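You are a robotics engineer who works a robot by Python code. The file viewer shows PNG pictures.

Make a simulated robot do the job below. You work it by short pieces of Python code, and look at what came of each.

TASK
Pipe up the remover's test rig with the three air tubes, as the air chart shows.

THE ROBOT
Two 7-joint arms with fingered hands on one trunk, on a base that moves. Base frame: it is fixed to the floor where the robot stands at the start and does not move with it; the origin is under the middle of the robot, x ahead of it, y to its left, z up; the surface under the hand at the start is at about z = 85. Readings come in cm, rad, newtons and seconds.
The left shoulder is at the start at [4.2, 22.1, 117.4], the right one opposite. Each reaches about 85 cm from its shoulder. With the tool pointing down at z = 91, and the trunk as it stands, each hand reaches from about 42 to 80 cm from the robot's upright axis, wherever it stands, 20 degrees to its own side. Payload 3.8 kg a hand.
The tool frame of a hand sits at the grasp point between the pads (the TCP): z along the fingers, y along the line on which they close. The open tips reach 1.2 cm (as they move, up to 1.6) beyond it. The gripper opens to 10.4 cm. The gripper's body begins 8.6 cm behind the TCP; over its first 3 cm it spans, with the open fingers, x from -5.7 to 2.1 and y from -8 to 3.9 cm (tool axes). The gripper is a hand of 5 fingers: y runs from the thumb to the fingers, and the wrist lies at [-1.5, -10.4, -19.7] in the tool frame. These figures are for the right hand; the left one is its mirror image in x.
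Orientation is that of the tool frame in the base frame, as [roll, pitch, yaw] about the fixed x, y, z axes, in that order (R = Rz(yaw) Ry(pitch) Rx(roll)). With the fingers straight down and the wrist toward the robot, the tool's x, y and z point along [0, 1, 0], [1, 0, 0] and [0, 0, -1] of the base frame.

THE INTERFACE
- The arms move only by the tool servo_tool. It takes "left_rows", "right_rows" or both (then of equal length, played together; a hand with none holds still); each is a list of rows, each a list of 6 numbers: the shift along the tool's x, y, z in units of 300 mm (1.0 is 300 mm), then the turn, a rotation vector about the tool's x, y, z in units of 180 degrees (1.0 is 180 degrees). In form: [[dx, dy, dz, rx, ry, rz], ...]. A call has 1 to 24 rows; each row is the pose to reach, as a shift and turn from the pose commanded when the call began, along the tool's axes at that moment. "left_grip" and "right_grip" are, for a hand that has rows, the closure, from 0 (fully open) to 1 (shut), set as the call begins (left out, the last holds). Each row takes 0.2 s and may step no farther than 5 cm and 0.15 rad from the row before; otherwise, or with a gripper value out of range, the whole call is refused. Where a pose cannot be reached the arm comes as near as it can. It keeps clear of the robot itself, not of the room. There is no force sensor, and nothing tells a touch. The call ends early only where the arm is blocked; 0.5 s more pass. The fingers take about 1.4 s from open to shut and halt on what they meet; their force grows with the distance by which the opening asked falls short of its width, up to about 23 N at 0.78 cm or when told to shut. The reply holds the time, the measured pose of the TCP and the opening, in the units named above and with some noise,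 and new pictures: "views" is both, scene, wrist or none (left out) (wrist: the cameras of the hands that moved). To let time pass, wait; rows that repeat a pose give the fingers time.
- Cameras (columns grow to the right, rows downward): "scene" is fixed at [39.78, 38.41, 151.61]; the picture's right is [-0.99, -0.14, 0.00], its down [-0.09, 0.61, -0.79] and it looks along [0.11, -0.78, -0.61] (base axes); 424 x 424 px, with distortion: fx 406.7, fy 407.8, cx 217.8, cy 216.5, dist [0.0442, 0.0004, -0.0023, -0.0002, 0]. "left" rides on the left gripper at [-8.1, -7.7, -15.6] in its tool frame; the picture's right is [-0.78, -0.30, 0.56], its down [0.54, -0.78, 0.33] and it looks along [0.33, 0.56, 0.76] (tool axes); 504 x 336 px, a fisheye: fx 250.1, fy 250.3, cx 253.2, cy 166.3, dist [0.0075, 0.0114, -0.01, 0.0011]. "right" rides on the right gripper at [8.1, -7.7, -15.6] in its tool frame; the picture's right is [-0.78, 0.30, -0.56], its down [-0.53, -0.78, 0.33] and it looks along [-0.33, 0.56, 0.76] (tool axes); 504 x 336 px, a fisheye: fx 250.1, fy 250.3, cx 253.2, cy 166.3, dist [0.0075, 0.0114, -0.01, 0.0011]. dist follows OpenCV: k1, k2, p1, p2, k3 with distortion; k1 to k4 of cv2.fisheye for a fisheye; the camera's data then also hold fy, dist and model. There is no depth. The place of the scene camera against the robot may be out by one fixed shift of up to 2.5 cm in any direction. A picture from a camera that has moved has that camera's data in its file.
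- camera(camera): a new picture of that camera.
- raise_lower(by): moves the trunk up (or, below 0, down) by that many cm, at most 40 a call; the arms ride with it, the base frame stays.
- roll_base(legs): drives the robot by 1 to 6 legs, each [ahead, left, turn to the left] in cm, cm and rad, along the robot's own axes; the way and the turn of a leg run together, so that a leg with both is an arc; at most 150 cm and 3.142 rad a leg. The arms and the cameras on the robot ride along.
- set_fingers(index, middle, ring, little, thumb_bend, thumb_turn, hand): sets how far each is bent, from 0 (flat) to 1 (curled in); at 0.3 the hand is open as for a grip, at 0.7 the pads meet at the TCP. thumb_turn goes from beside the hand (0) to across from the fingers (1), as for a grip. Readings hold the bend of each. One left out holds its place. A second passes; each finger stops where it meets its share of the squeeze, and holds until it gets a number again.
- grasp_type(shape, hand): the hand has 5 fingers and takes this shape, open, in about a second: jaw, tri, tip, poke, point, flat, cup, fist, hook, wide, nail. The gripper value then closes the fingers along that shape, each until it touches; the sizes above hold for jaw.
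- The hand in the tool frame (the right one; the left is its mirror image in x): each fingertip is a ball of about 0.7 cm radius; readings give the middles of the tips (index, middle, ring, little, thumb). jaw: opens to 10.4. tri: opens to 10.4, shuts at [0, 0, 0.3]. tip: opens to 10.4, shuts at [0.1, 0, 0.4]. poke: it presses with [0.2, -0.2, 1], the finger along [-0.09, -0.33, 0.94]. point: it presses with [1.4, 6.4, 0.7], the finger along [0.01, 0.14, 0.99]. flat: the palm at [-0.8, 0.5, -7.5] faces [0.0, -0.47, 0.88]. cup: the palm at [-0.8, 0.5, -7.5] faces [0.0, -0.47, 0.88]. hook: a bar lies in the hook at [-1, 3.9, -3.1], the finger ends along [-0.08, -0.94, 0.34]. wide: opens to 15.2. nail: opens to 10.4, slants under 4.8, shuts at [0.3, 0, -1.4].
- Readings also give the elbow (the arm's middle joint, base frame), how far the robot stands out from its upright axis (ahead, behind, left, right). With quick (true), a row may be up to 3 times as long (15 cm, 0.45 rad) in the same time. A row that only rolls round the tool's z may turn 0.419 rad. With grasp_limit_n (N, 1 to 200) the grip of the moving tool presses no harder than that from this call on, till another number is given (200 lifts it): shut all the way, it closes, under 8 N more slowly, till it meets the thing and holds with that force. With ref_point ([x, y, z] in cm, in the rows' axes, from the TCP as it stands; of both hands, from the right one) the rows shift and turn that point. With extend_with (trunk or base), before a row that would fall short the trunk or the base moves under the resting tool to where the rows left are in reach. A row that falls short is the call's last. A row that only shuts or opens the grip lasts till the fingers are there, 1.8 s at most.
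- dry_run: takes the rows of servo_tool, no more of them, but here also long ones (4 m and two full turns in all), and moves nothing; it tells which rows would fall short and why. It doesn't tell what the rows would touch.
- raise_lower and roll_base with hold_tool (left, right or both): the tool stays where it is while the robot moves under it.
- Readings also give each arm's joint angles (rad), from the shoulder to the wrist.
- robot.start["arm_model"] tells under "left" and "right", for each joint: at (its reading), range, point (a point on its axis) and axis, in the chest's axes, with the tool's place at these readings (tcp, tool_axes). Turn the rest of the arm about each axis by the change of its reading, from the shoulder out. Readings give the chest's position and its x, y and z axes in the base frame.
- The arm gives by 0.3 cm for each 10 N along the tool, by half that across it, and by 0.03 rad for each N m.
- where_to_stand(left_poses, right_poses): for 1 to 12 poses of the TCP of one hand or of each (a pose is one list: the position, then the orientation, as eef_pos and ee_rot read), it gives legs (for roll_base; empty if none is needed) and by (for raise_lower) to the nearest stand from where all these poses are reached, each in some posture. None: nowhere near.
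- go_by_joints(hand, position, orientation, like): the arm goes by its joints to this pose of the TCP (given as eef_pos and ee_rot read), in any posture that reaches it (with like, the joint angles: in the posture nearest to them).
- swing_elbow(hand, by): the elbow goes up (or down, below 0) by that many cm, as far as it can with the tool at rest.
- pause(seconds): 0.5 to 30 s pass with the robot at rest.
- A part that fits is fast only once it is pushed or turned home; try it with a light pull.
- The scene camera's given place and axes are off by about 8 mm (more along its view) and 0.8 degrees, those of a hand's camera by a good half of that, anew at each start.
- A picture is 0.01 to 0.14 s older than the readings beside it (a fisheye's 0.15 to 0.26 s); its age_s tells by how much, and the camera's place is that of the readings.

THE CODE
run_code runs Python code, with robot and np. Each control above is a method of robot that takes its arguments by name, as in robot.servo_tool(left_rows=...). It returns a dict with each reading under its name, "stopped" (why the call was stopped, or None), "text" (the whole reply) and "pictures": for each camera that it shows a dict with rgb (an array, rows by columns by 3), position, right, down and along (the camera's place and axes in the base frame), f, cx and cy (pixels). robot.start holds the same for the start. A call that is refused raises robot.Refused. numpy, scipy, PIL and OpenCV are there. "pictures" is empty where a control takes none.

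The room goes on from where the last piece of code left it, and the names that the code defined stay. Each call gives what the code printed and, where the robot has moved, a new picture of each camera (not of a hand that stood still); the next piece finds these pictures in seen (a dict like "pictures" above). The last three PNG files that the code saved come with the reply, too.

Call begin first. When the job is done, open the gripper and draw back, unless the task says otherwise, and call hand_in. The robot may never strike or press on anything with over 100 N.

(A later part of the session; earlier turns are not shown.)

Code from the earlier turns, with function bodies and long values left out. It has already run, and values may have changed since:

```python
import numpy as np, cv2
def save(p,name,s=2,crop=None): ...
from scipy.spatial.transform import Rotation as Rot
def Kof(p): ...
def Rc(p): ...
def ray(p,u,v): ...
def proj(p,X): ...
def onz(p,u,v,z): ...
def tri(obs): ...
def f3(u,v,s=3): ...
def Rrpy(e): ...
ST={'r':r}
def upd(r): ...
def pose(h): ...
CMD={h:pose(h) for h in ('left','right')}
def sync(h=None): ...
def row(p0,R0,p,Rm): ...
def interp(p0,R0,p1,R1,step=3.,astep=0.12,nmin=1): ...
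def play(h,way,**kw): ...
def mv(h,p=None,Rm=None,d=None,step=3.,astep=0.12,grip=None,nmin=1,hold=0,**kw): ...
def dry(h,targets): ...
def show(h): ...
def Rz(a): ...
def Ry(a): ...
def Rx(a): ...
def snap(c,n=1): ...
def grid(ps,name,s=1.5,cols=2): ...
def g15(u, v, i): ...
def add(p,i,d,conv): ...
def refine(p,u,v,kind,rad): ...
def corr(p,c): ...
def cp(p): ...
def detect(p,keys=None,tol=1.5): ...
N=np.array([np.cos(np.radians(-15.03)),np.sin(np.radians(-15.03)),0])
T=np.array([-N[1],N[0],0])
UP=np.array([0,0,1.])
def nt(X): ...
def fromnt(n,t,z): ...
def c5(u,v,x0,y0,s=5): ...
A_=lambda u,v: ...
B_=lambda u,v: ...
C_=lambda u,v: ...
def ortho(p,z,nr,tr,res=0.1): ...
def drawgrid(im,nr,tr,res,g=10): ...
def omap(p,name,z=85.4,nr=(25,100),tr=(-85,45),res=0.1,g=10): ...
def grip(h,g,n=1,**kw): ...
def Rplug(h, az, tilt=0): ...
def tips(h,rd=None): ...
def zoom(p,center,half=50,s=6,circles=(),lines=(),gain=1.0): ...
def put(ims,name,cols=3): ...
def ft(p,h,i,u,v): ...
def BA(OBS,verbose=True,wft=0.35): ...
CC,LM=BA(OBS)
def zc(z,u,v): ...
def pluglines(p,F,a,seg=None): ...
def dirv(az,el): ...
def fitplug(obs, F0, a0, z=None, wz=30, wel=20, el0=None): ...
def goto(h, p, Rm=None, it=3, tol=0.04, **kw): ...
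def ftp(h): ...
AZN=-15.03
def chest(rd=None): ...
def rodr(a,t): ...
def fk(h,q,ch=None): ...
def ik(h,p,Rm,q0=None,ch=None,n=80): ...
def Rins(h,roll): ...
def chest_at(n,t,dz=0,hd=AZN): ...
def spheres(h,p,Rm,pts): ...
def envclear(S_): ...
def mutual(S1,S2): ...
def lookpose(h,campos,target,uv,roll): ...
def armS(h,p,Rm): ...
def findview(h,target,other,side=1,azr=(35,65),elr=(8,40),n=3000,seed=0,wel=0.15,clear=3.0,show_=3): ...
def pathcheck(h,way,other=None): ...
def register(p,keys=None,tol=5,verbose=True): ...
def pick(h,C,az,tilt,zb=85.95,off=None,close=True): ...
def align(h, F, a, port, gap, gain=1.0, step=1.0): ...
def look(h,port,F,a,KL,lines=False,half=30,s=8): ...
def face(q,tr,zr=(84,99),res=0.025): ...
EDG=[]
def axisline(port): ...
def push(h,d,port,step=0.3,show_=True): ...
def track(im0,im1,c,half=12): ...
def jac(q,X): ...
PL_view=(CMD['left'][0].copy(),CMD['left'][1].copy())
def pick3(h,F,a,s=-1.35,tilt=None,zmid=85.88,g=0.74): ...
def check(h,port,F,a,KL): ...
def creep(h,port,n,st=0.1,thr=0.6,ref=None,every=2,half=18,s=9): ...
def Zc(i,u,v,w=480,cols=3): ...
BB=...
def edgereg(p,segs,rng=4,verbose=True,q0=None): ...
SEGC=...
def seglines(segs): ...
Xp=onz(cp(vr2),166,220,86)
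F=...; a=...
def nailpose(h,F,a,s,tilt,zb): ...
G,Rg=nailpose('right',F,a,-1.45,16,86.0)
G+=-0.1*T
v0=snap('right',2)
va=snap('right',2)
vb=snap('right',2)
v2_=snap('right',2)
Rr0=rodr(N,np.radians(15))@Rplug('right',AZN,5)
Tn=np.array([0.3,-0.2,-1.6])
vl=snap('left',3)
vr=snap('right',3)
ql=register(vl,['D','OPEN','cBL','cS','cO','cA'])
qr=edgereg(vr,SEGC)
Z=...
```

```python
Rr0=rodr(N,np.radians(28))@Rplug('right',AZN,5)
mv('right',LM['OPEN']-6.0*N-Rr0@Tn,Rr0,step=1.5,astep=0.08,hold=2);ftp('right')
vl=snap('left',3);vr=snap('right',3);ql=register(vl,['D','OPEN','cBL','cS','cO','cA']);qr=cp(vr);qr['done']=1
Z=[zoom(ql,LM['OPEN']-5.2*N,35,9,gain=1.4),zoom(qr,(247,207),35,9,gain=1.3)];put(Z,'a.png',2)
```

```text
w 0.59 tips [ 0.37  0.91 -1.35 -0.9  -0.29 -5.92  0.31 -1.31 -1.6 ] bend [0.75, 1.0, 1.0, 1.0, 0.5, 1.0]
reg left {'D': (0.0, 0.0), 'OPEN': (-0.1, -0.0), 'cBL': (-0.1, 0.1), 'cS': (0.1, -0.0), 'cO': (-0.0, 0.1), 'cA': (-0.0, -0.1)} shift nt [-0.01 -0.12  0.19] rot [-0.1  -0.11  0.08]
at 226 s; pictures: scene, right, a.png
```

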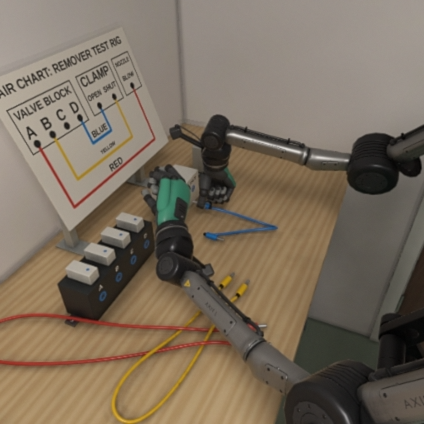

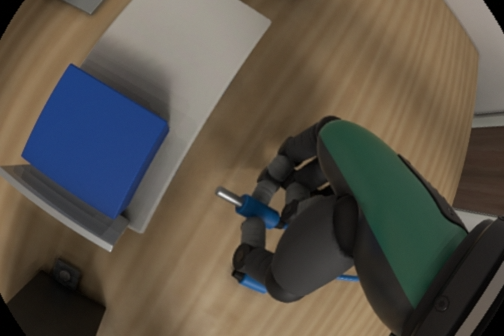

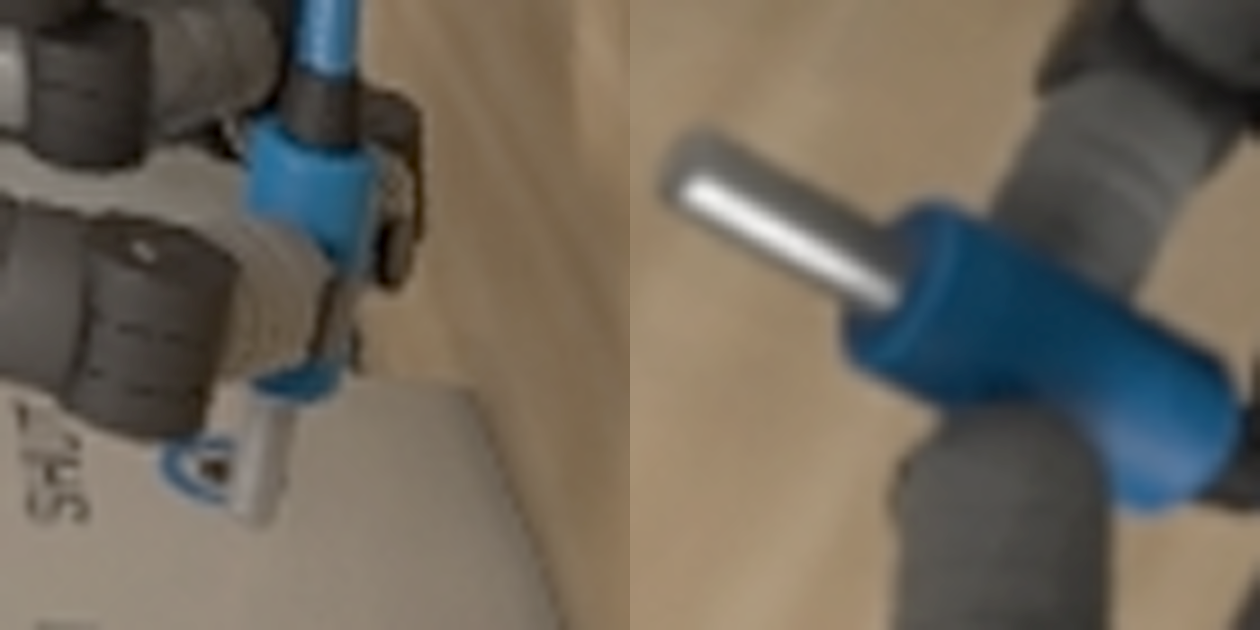

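```python
F,a=fitplug([(ql,1.5,*zc(Z[0],252,505)),(ql,0,*zc(Z[0],285,366)),(ql,-3.5,*zc(Z[0],326,72)),(qr,1.5,*zc(Z[1],705-630,172)),(qr,0,*zc(Z[1],897-630,285)),(qr,-2.75,*zc(Z[1],1185-630,440))],LM['OPEN']-5*N,N)
P,Rt=pose('right');print('in tool',(F-P)@Rt,a@Rt)
F,a=align('right',F,a,LM['OPEN'],0.9);ftp('right')
def check(h,port,KL,segs=None):
    o='left' if h=='right' else 'right'
    vo=snap(o,3);vh=snap(h,3);qo=register(vo,KL)
    if segs: qh=edgereg(vh,segs,3)
    else: qh=cp(vh);qh['done']=1
    Z=[zoom(qo,port-2.2*N,30,10,lines=axisline(port),gain=1.4),zoom(qh,port-2.2*N,37,8,lines=axisline(port),gain=1.2),zoom(qh,port+1.5*N,150,2,lines=seglines(segs) if segs else EDG)];put(Z,'a.png');return qo,qh,Z
KO=['D','SHUT','cBL','cS','cO','cA']
ql,qr,Z=check('right',LM['OPEN'],KO,SEGC[2:])
```

```text
F [ 56.69 -42.36  89.98] nt [ 65.74 -26.21  89.98] az,el [-15.82   5.98] res [ 0.26 -2.53 -0.89 -0.28 -0.34 -1.29 -0.24  0.64 -1.74 -0.75 -0.89 -0.01]
in tool [ 1.68 -0.19 -1.74] [ 1.   -0.04 -0.01]
tip off (n,t,z) [-2.75 -0.26  0.54] dir [-0.79  5.97]
expected tip off [-0.93  0.23 -0.05]
w 0.59 tips [ 0.37  0.91 -1.35 -0.9  -0.29 -5.92  0.31 -1.31 -1.6 ] bend [0.75, 1.0, 1.0, 1.0, 0.5, 1.0]
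reg left {'D': (0.0, -0.0), 'cBL': (-0.0, 0.0), 'cS': (0.1, -0.0), 'cO': (-0.1, 0.1), 'cA': (-0.0, -0.1)} shift nt [ 0.01 -0.09  0.2 ] rot [-0.07 -0.08  0.1 ]
edgereg n 15 med 0.06 shift [-0.13  0.09 -0.13] [-0.01 -0.   -0.03]
at 228 s; pictures: scene, right, a.png
```

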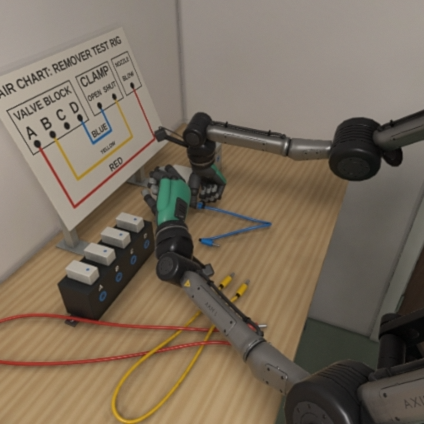

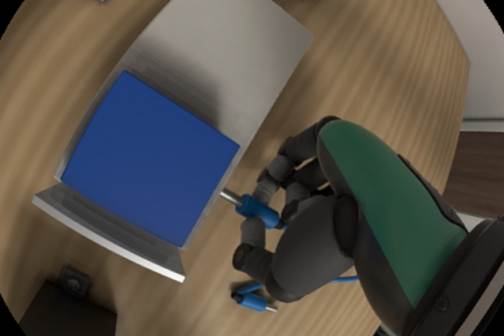

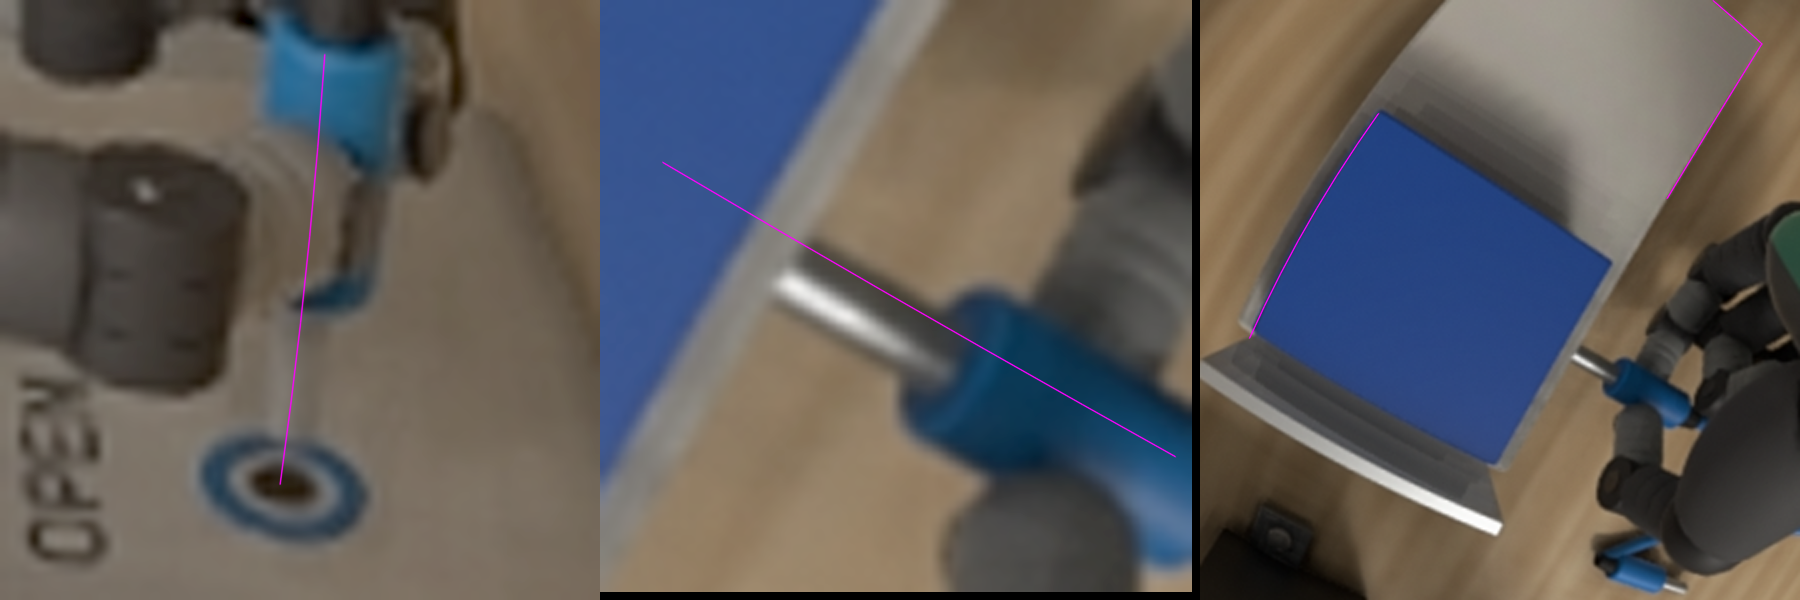

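```python
mv('right',d=-0.27*T+0.3*N,hold=2);ftp('right')
SEGC2=SEGC+[(BB['BL'],BB['FL'])]
ql,qr,Z=check('right',LM['OPEN'],KO,SEGC2)
```

```text
w 0.6 tips [ 0.37  0.91 -1.35 -0.9  -0.29 -5.92  0.31 -1.31 -1.6 ] bend [0.75, 1.0, 1.0, 1.0, 0.5, 1.0]
reg left {'D': (0.0, -0.0), 'cBL': (-0.0, 0.0), 'cS': (0.1, -0.0), 'cO': (-0.1, 0.1), 'cA': (-0.0, -0.1)} shift nt [ 0.01 -0.08  0.21] rot [-0.07 -0.08  0.11]
edgereg n 47 med 0.22 shift [-0.13  0.12  0.05] [ 0.45 -0.58 -0.01]
at 229 s; pictures: scene, right, a.png
```

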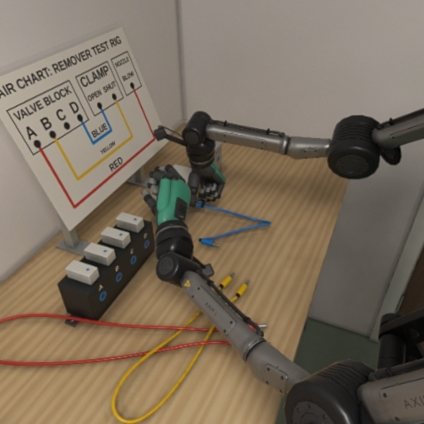

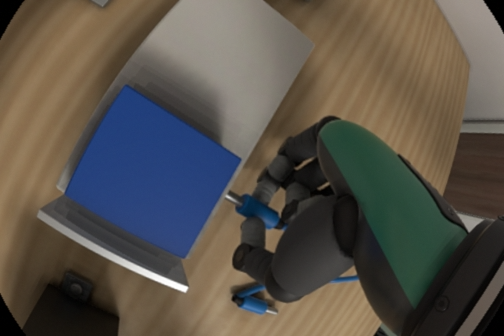

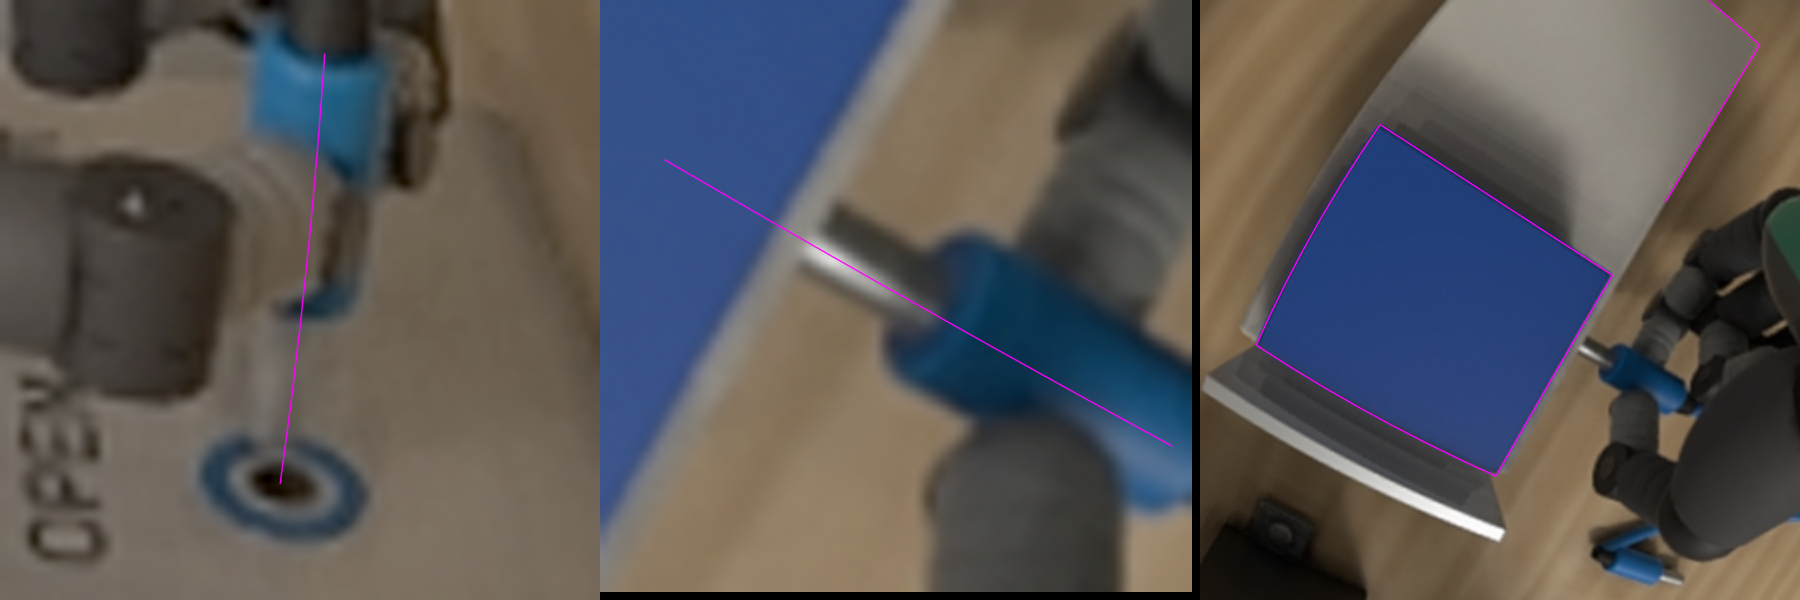

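```python
class Srv:
    def __init__(s,h,port,qo,qh,e0,Xo,Xh,cx,ho=10,hh=20):
        s.h=h;s.o='left' if h=='right' else 'right';s.port=port;s.qo=qo;s.qh=qh;s.e0=np.array(e0,float)
        s.co=proj(qo,Xo);s.ch=proj(qh,Xh);s.J=np.vstack([jac(qo,Xo),-jac(qh,Xh)]);s.cx=cx;s.ho=ho;s.hh=hh;s.ims=[];s.e=s.e0.copy()
    def meas(s):
        s.vo=snap(s.o,1);s.vh=snap(s.h,1)
        d=np.r_[track(s.qo['rgb'],s.vo['rgb'],s.co,s.ho),track(s.qh['rgb'],s.vh['rgb'],s.ch,s.hh)]
        w=np.array([1,0.7,0.6,0.6]);x=np.linalg.lstsq(s.J*w[:,None],d*w,rcond=None)[0];s.e=s.e0+x
        try: s.sh=track(s.qh['rgb'],s.vh['rgb'],s.cx,8)
        except Exception: s.sh=np.array([9.,9])
        r=ST['r'];print('tip',s.e,'shift',s.sh,'w',r[s.h+'_grip_width'],np.array(r[s.h+'_fingertips'])[[0,4]].ravel(),'res %.2f'%np.abs(s.J@x-d).max())
    def step(s,dn,gain=0.8,tgt=(0,0),pic=True):
        mv(s.h,d=dn*N-gain*((s.e[1]-tgt[0])*T+(s.e[2]-tgt[1])*UP),hold=1);s.meas()
        if pic: s.ims.append(zoom(s.vo,tuple(proj(s.qo,s.port-0.9*N)),18,9,gain=1.5))
    def out(s): put(s.ims[-7:]+[zoom(s.vh,s.cx,36,4.5,gain=1.3)],'a.png',4);s.ims=[]
Xo=onz(ql,*zc(Z[0],160,290),91.2);print(nt(Xo))
Xo=tips('right')[4]+2.3*(pose('right')[1]@np.array([0,-1,0]));print(nt(Xo),proj(ql,Xo),zc(Z[0],160,290))
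sv=Srv('right',LM['OPEN'],ql,qr,(-0.7,-0.04,0.13),Xo,BB['FR']+0.0,(262,214),hh=14)
sv.step(0,pic=False);sv.step(0.2,pic=False)
for i in range(9):
    sv.step(0.1)
    if np.hypot(*sv.sh)>0.8: break
sv.out()
```

```text
[ 67.83 -25.62  91.2 ]
[ 66.73 -23.08  91.25] [426.21  97.85] (423.55, 93.55)
tip [-0.65 -0.04  0.07] shift [-0.88  0.01] w 0.61 [ 0.39  0.83 -1.41  0.3  -1.3  -1.55] res 0.17
tip [-0.45 -0.04 -0.  ] shift [-0.92  0.17] w 0.61 [ 0.39  0.83 -1.41  0.3  -1.3  -1.55] res 0.55
tip [-0.38  0.05  0.  ] shift [-0.12  0.92] w 0.6 [ 0.39  0.83 -1.41  0.3  -1.3  -1.55] res 0.26
at 234 s; pictures: scene, right, a.png
```

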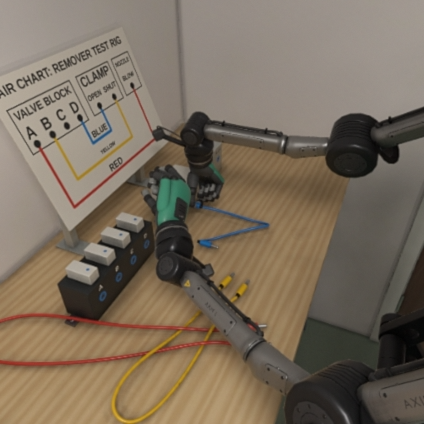

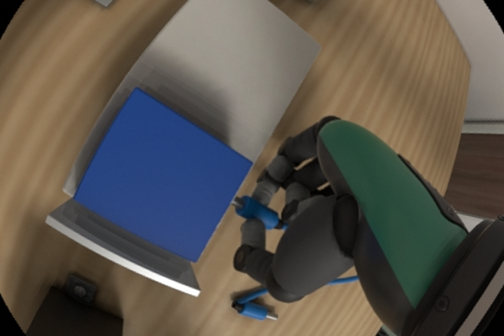

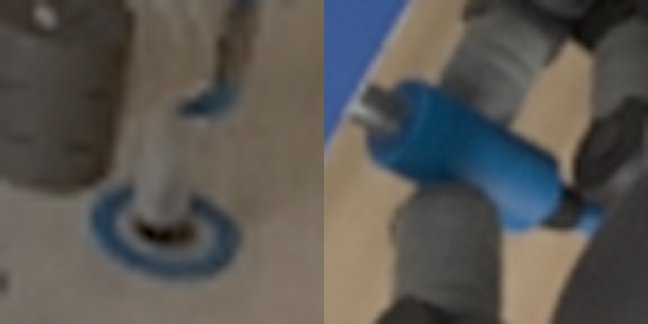

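```python
for i in range(7):
    sv.step(0.1,tgt=(0,-0.04))
    if np.hypot(*sv.sh)>2.2: break
sv.out()
```

```text
tip [-0.48 -0.34  0.16] shift [0.14 1.13] w 0.54 [ 0.39  0.83 -1.41  0.23 -1.32 -1.55] res 25.72
tip [-0.43  0.12 -0.15] shift [0.   0.87] w 0.6 [ 0.39  0.83 -1.41  0.23 -1.32 -1.55] res 2.57
tip [-0.43  0.22 -0.1 ] shift [0.04 0.87] w 0.6 [ 0.39  0.83 -1.41  0.23 -1.32 -1.55] res 3.14
tip [-0.4   0.16 -0.12] shift [0.01 0.86] w 0.6 [ 0.39  0.83 -1.41  0.23 -1.32 -1.55] res 3.09
tip [-0.08 -0.12 -0.04] shift [0.02 0.88] w 0.6 [ 0.39  0.83 -1.41  0.23 -1.32 -1.55] res 1.34
tip [-0.2   0.02  0.05] shift [-0.2   0.71] w 0.6 [ 0.39  0.83 -1.41  0.23 -1.32 -1.55] res 4.08
tip [-0.43 -0.08 -1.19] shift [-0.71  0.49] w 0.6 [ 0.39  0.83 -1.41  0.23 -1.32 -1.55] res 11.31
at 242 s; pictures: scene, right, a.png
```

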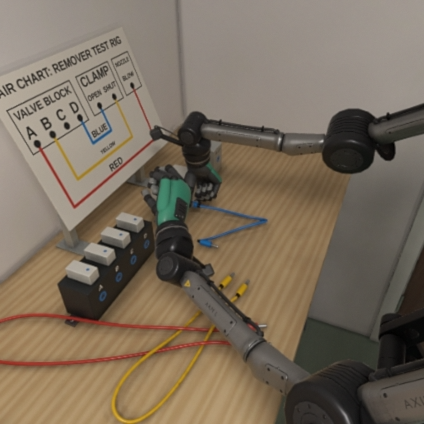

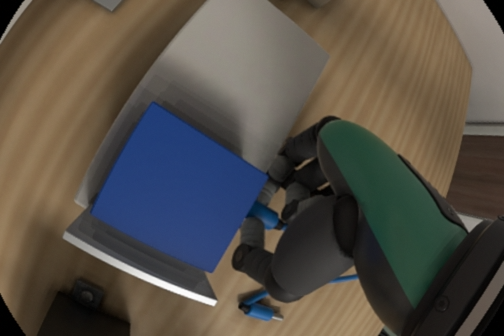

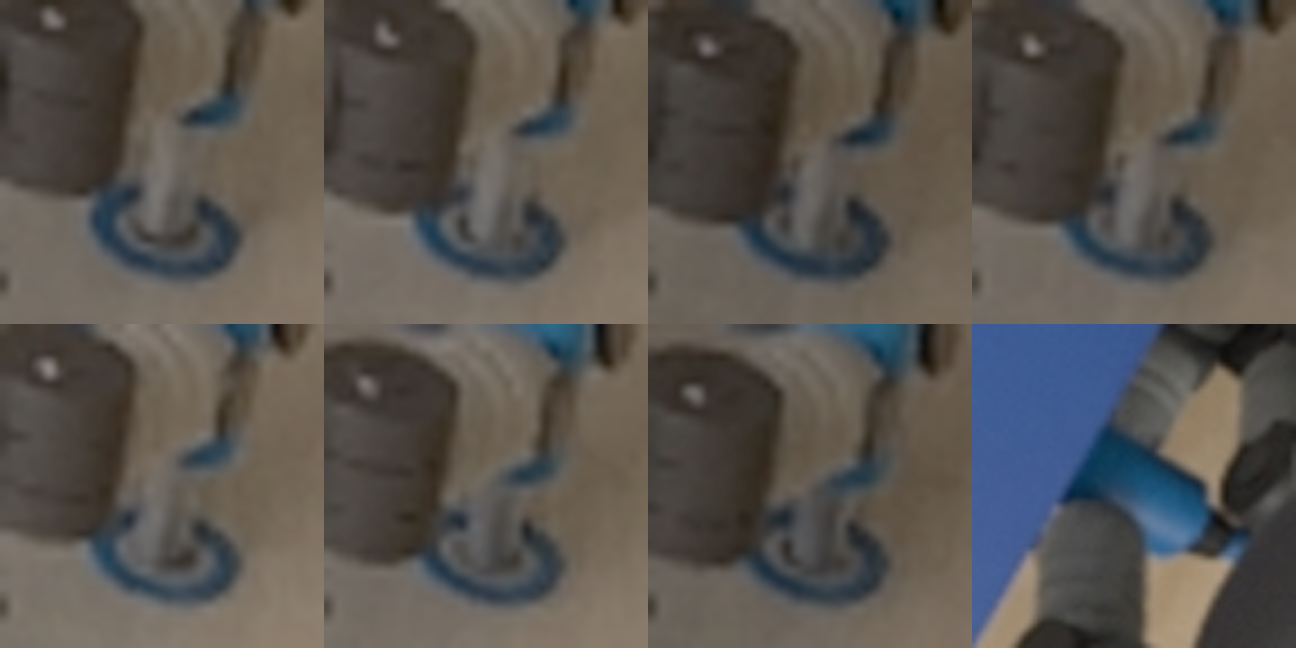

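```python
def shove(h,port,n,st=0.2,cx=None,thr=3,ref=None):
    o='left' if h=='right' else 'right';cx=cx or ((268,218) if h=='right' else (238,218))
    ref=ref or snap(h,1);ims=[];P0c=CMD[h][0].copy()
    for i in range(n):
        mv(h,d=st*N,hold=1);vh=snap(h,1)
        try: d=track(ref['rgb'],vh['rgb'],cx,7)
        except Exception as ex: d=np.array([9,9])
        r=ST['r'];tp=np.array(r[h+'_fingertips'])[[0,4]]
        print('%.2f'%((CMD[h][0]-P0c)@N),'shift',d,'err',nt(pose(h)[0]-CMD[h][0]),'w',r[h+'_grip_width'],tp.ravel())
        ims.append(zoom(snap(o,2),port-1.5*N,27,6,gain=1.5))
        if np.hypot(*d)>thr: break
    ims=ims[-7:]+[zoom(vh,cx,36,4.5,gain=1.3)]
    put(ims,'a.png',4);return ref
ref=shove('right',LM['OPEN'],4)
```

```text
0.20 shift [0.24 0.19] err [0.06 0.11 0.05] w 0.6 [ 0.39  0.83 -1.41  0.28 -1.29 -1.45]
0.40 shift [0.45 0.28] err [-0.06  0.    0.16] w 0.6 [ 0.39  0.83 -1.41  0.13 -1.38 -1.54]
0.60 shift [0.9  0.06] err [-0.22  0.    0.12] w 0.6 [ 0.39  0.83 -1.41  0.13 -1.38 -1.54]
0.80 shift [1.4  0.33] err [-0.31  0.    0.12] w 0.6 [ 0.39  0.83 -1.41  0.07 -1.25 -1.49]
at 245 s; pictures: scene, a.png
```

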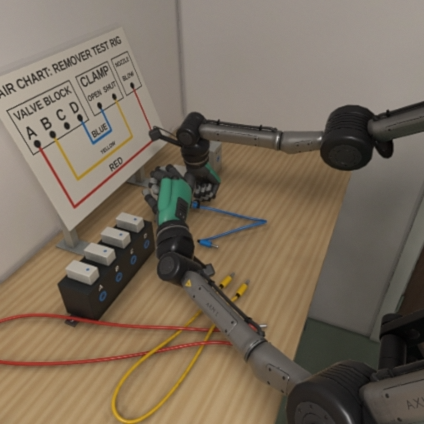

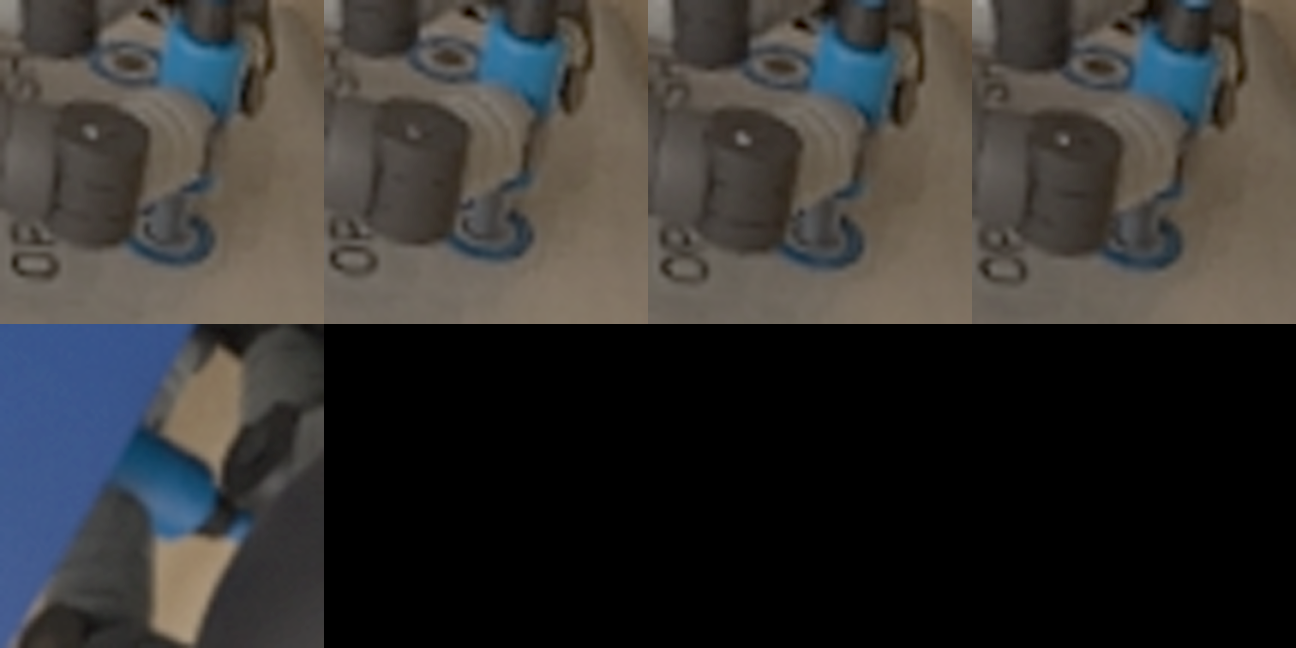

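```python
mv('right',d=-0.45*N,hold=2);print(nt(pose('right')[0]-CMD['right'][0]));ftp('right')
l0=snap('left',2)
grip('right',0.81,2);ftp('right')
l1=snap('left',2)
mv('right',d=-0.85*N,step=0.4,hold=2);ftp('right')
l2=snap('left',3);r2=snap('right',2)
put([zoom(p,LM['OPEN']-2*N,30,7,gain=1.5) for p in (l0,l1,l2)]+[zoom(r2,(250,214),42,5,gain=1.3)],'a.png',4)
```

```text
[-0.05 -0.08 -0.03]
w 0.6 tips [ 0.39  0.83 -1.41 -0.9  -0.29 -5.92  0.21 -1.3  -1.55] bend [0.75, 1.0, 1.0, 1.0, 0.5, 1.0]
w 2.08 tips [ 0.14  1.83 -1.34 -0.78 -0.4  -4.77  0.28 -1.86 -1.48] bend [0.72, 0.93, 0.95, 0.97, 0.5, 1.0]
w 2.05 tips [ 0.14  1.83 -1.34 -0.83 -0.37 -4.7   0.28 -1.86 -1.48] bend [0.72, 0.93, 0.95, 0.96, 0.5, 1.0]
at 248 s; pictures: scene, right, a.png
```

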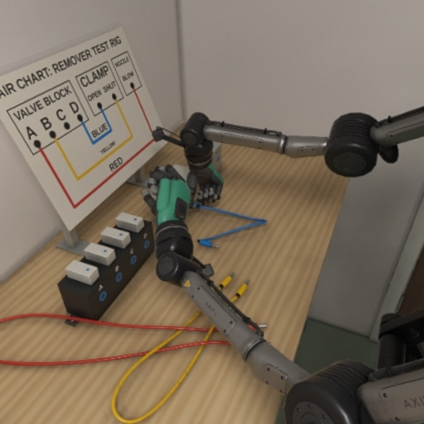

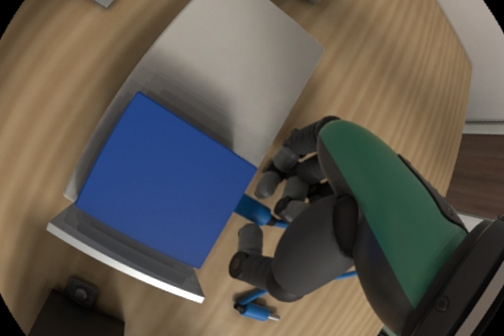

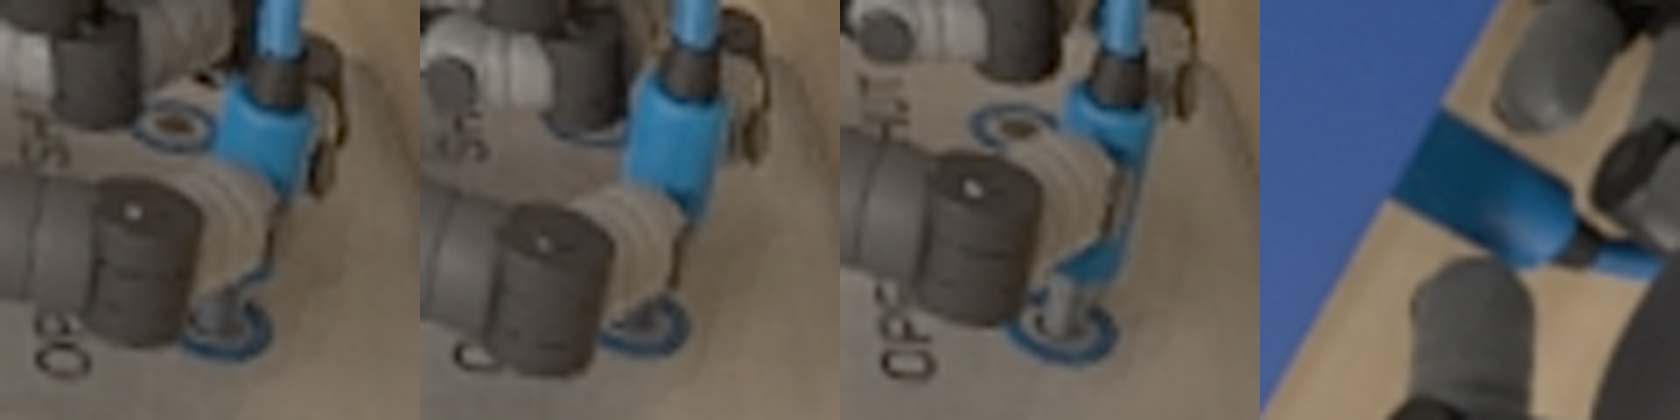

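```python
mv('right',d=-0.1*N+0.05*UP,hold=1)
grip('right',1.0,4);ftp('right');print(nt(pose('right')[0]-CMD['right'][0]))
ref=shove('right',LM['OPEN'],7,cx=(270,212),thr=6)
```

```text
w 0.74 tips [ 0.43  0.98 -1.4  -0.81 -0.26 -5.65  0.24 -1.16 -1.6 ] bend [0.75, 1.0, 1.0, 1.0, 0.5, 1.0]
[0.02 0.06 0.12]
0.20 shift [0.86 0.47] err [-0.04  0.13  0.07] w 0.74 [ 0.3   1.05 -1.41  0.22 -1.17 -1.65]
0.40 shift [1.1  0.51] err [-0.18  0.1   0.06] w 0.74 [ 0.3   1.05 -1.41  0.06 -1.23 -1.58]
0.60 shift [1.9  0.69] err [-0.33 -0.03  0.1 ] w 0.73 [ 0.3   1.05 -1.41  0.06 -1.23 -1.58]
0.80 shift [2.69 0.86] err [-0.34 -0.07 -0.04] w 0.73 [ 0.3   1.05 -1.41  0.06 -1.23 -1.58]
1.00 shift [3.   0.73] err [-0.53 -0.08 -0.07] w 0.71 [ 0.3   1.05 -1.41 -0.04 -1.22 -1.59]
1.20 shift [3.82 1.08] err [-0.59  0.06 -0.1 ] w 0.7 [ 0.3   1.05 -1.41 -0.04 -1.22 -1.59]
1.40 shift [4.86 0.58] err [-0.38 -0.03  0.08] w 0.7 [ 0.3   1.05 -1.41 -0.11 -1.22 -1.75]
at 255 s; pictures: scene, right, a.png
```

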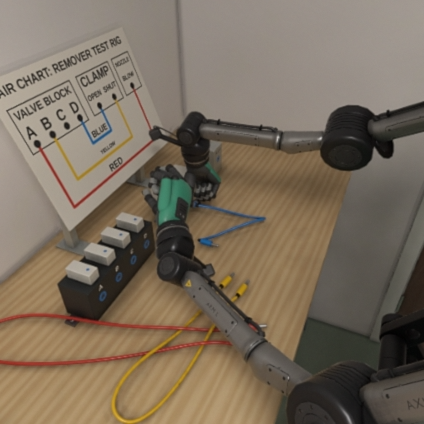

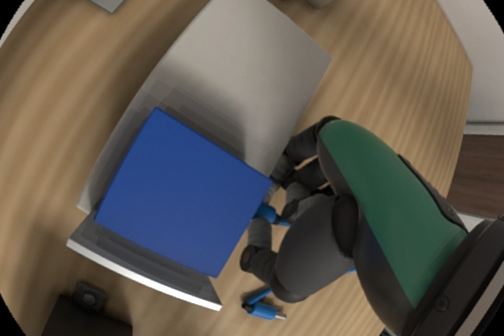

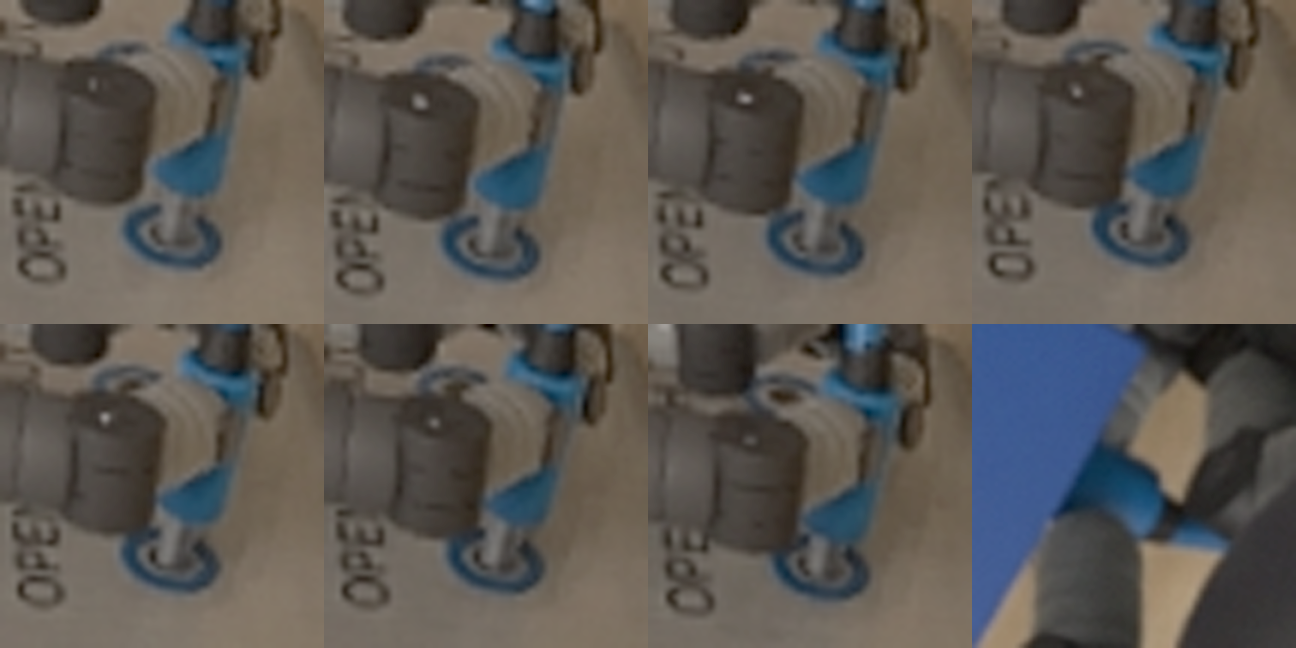

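```python
ref=shove('right',LM['OPEN'],3,st=0.2,cx=(274,216),thr=3)
```

```text
0.20 shift [0.29 0.19] err [-0.58 -0.04  0.08] w 0.7 [ 0.3   1.05 -1.41 -0.11 -1.22 -1.75]
0.40 shift [0.54 0.21] err [-0.78  0.06 -0.03] w 0.7 [ 0.3   1.05 -1.41 -0.18 -1.17 -1.72]
0.60 shift [ 1.55 -0.27] err [-0.79 -0.04  0.02] w 0.7 [ 0.3   1.05 -1.41 -0.29 -1.12 -1.64]
at 256 s; pictures: scene, a.png
```

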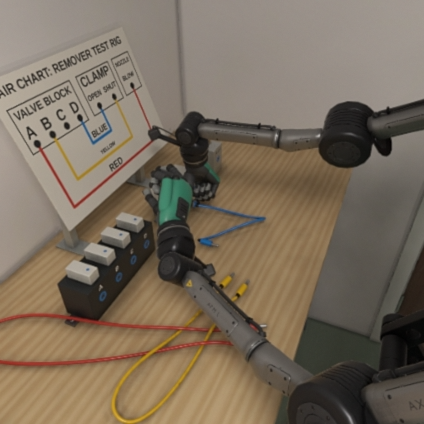

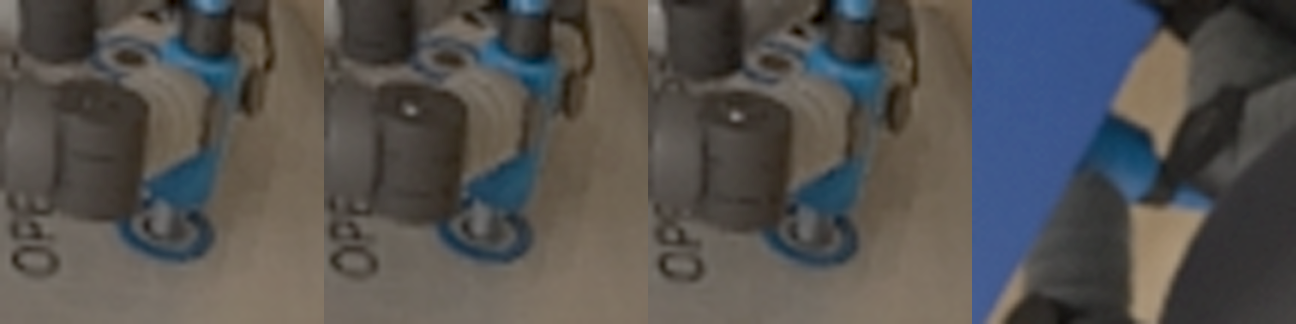

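```python
mv('right',d=-0.85*N,step=0.4,hold=2);print(nt(pose('right')[0]-CMD['right'][0]));ftp('right')
def ghost(q,port,depth): return pluglines(q,port-(1.8-depth)*N,N,[(-2.75,0,0.68),(-3.45,-2.75,0.42)])
vl=snap('left',3);vr=snap('right',3);ql=register(vl,['D','cBL','cS','cO','cA']);qr=edgereg(vr,SEGC2,3)
ax=[np.array([LM['OPEN']-N*s for s in np.linspace(0,7,8)])]
Z=[zoom(ql,LM['OPEN']-2.5*N,30,11,lines=ax+ghost(ql,LM['OPEN'],0.8),gain=1.5),zoom(qr,LM['OPEN']-3*N,30,11,lines=ax+ghost(qr,LM['OPEN'],0.8),gain=1.3)];put(Z,'a.png')
```

```text
[-0.02 -0.03  0.17]
w 0.71 tips [ 0.3   1.05 -1.41 -0.86 -0.16 -5.85 -0.13 -1.21 -1.71] bend [0.75, 1.0, 1.0, 1.0, 0.5, 1.0]
reg left {'D': (0.0, -0.0), 'cBL': (-0.1, -0.9), 'cS': (0.1, 0.1), 'cO': (-0.0, 0.2), 'cA': (-0.0, -0.1)} shift nt [-0.08 -0.06  0.04] rot [ 0.05 -0.13 -0.01]
edgereg n 42 med 0.31 shift [-0.02  0.11 -0.02] [ 0.01 -0.11  0.13]
at 257 s; pictures: scene, a.png
```

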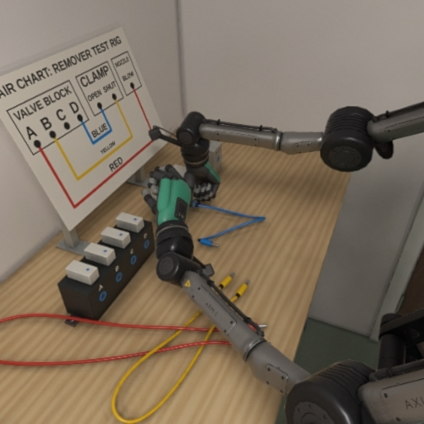

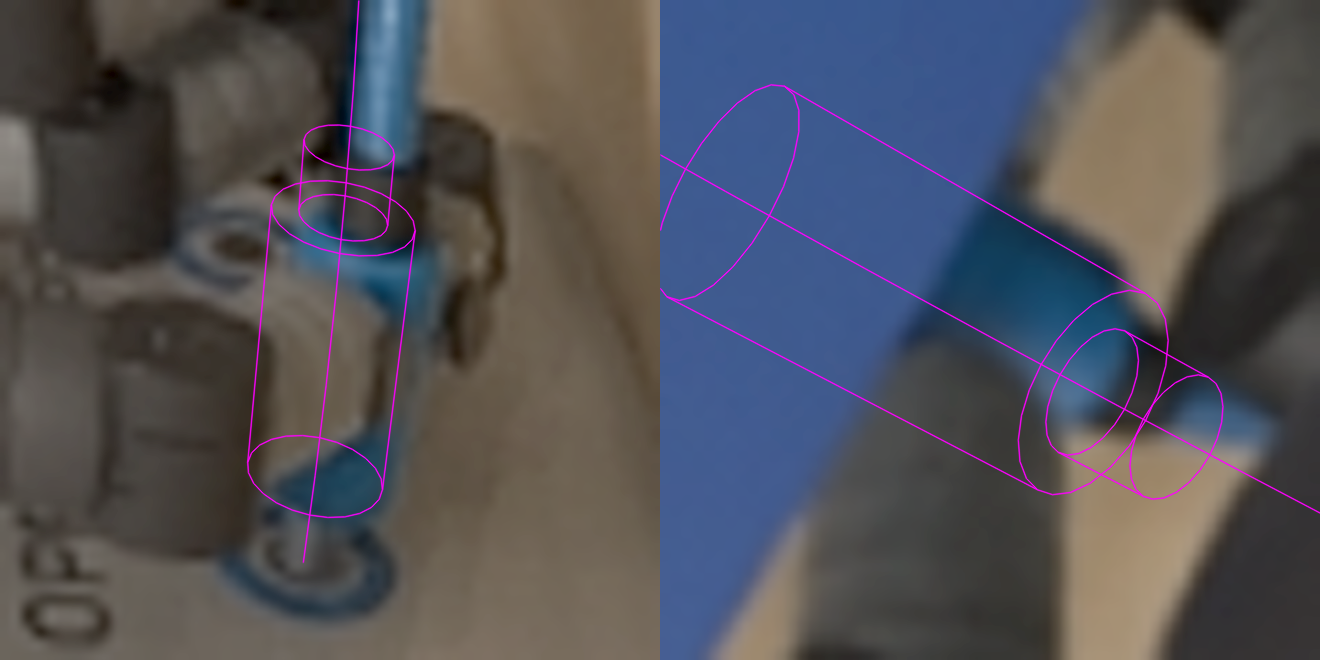

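```python
def pivot(h,c,dR,d=(0,0,0),**kw):
    P,Rt=CMD[h];return mv(h,c+dR@(P-c)+np.array(d),dR@Rt,**kw)
# rear up = nose down = positive turn about +T ; rear to +T = turn clockwise from above
pivot('right',LM['OPEN']+0.4*N,Rz(-1.5)@rodr(T,np.radians(4.0)),hold=2);print(nt(pose('right')[0]-CMD['right'][0]));ftp('right')
vl=snap('left',3);ql=register(vl,['D','cS','cO','cA'])
put([zoom(ql,LM['OPEN']-2.5*N,30,9,lines=ax+ghost(ql,LM['OPEN'],1.0),gain=1.5)],'b.png')
ref=shove('right',LM['OPEN'],5,st=0.2,cx=(274,216),thr=4)
```

```text
[ 0.19 -0.14  0.16]
w 0.7 tips [ 0.3   1.05 -1.41 -0.86 -0.16 -5.85 -0.13 -1.21 -1.71] bend [0.75, 1.0, 1.0, 1.0, 0.5, 1.0]
reg left {'D': (0.0, -0.0), 'cS': (0.1, -0.0), 'cO': (-0.1, 0.1), 'cA': (-0.0, -0.1)} shift nt [-0.09 -0.08  0.05] rot [-0.02 -0.08  0.11]
0.20 shift [0.59 0.28] err [-0.05  0.01  0.16] w 0.69 [ 0.3   1.05 -1.41 -0.22 -1.18 -1.7 ]
0.40 shift [0.99 0.28] err [-0.2  -0.02  0.14] w 0.67 [ 0.26  0.98 -1.3  -0.14 -1.16 -1.78]
0.60 shift [  9.03 -11.53] err [-0.31 -0.07  0.02] w 0.66 [ 0.26  0.98 -1.3  -0.14 -1.16 -1.78]
at 261 s; pictures: scene, right, b.png, a.png
```

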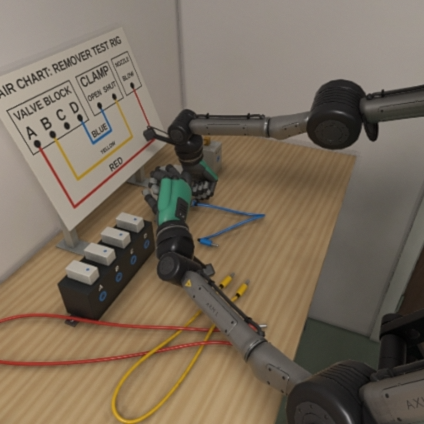

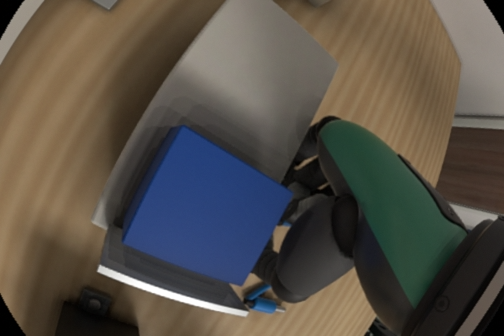

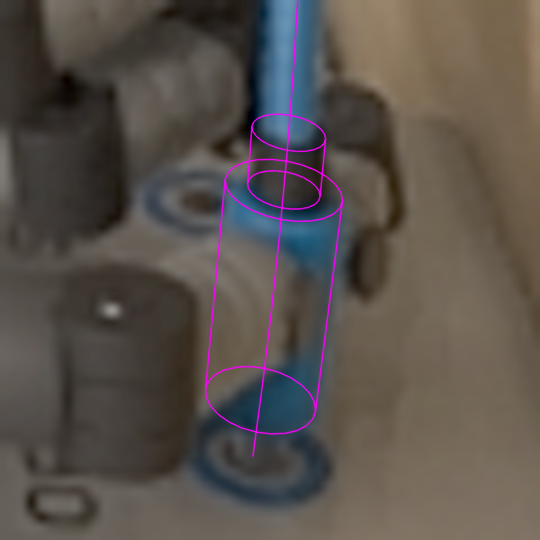

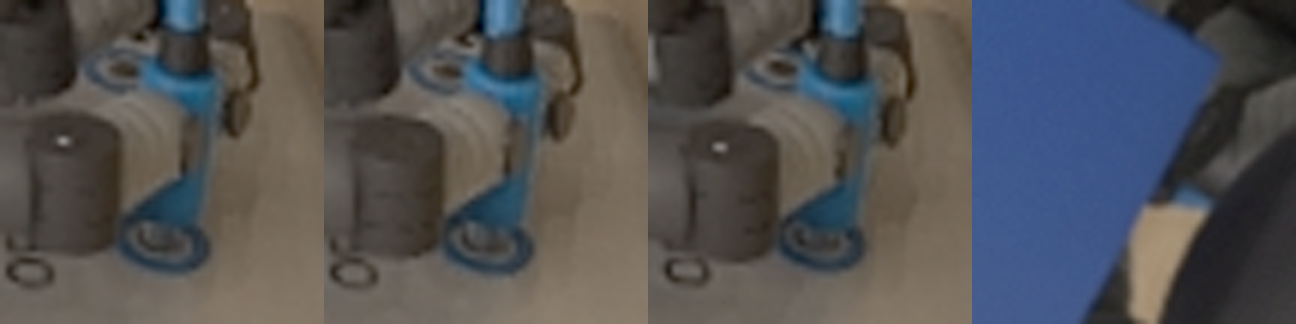

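```python
def dev(h):
    P,Rt=pose(h);print('dev pos',nt(P-CMD[h][0]),'rot(n,t,z) deg',nt(np.degrees(Rot.from_matrix(Rt@CMD[h][1].T).as_rotvec())))
dev('right')
mv('right',d=-0.4*N,hold=1);dev('right')
grip('right',0.79,2)
Rr1=rodr(N,np.radians(25))@Rplug('right',AZN,25)
P,Rt=CMD['right'];mid=P+Rt@np.array([0.25,0,-1.45])
mv('right',mid-2.0*N+0.3*UP-Rr1@np.array([0.25,0,-1.45]),Rr1,step=0.6,astep=0.06,hold=2);ftp('right')
vl=snap('left',3);vr=snap('right',3);ql=register(vl,['D','cBL','cS','cO','cA']);qr=edgereg(vr,SEGC[1:],3)
Z=[zoom(ql,LM['OPEN']-2.5*N,30,11,lines=ax+ghost(ql,LM['OPEN'],1.2),gain=1.5),zoom(qr,LM['OPEN']-2*N,36,9,lines=ax+ghost(qr,LM['OPEN'],1.2),gain=1.3)];put(Z,'a.png')
```

```text
dev pos [-0.31 -0.07  0.02] rot(n,t,z) deg [-0.    0.22 -0.01]
dev pos [ 0.02 -0.05  0.23] rot(n,t,z) deg [-0.18  0.    0.06]
w 2.23 tips [ 0.15  1.72 -1.46 -0.82 -0.39 -4.87  0.2  -1.9  -1.49] bend [0.72, 0.93, 0.95, 0.96, 0.5, 1.0]
reg left {'D': (0.0, -0.0), 'cBL': (-0.1, 0.0), 'cS': (0.1, -0.0), 'cO': (-0.1, 0.1), 'cA': (-0.0, -0.1)} shift nt [-0.07 -0.06  0.22] rot [ 0.03 -0.1   0.09]
edgereg n 36 med 0.05 shift [ 0.17  0.17 -0.17] [ 0.45  0.01 -0.07]
at 269 s; pictures: scene, right, a.png
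```

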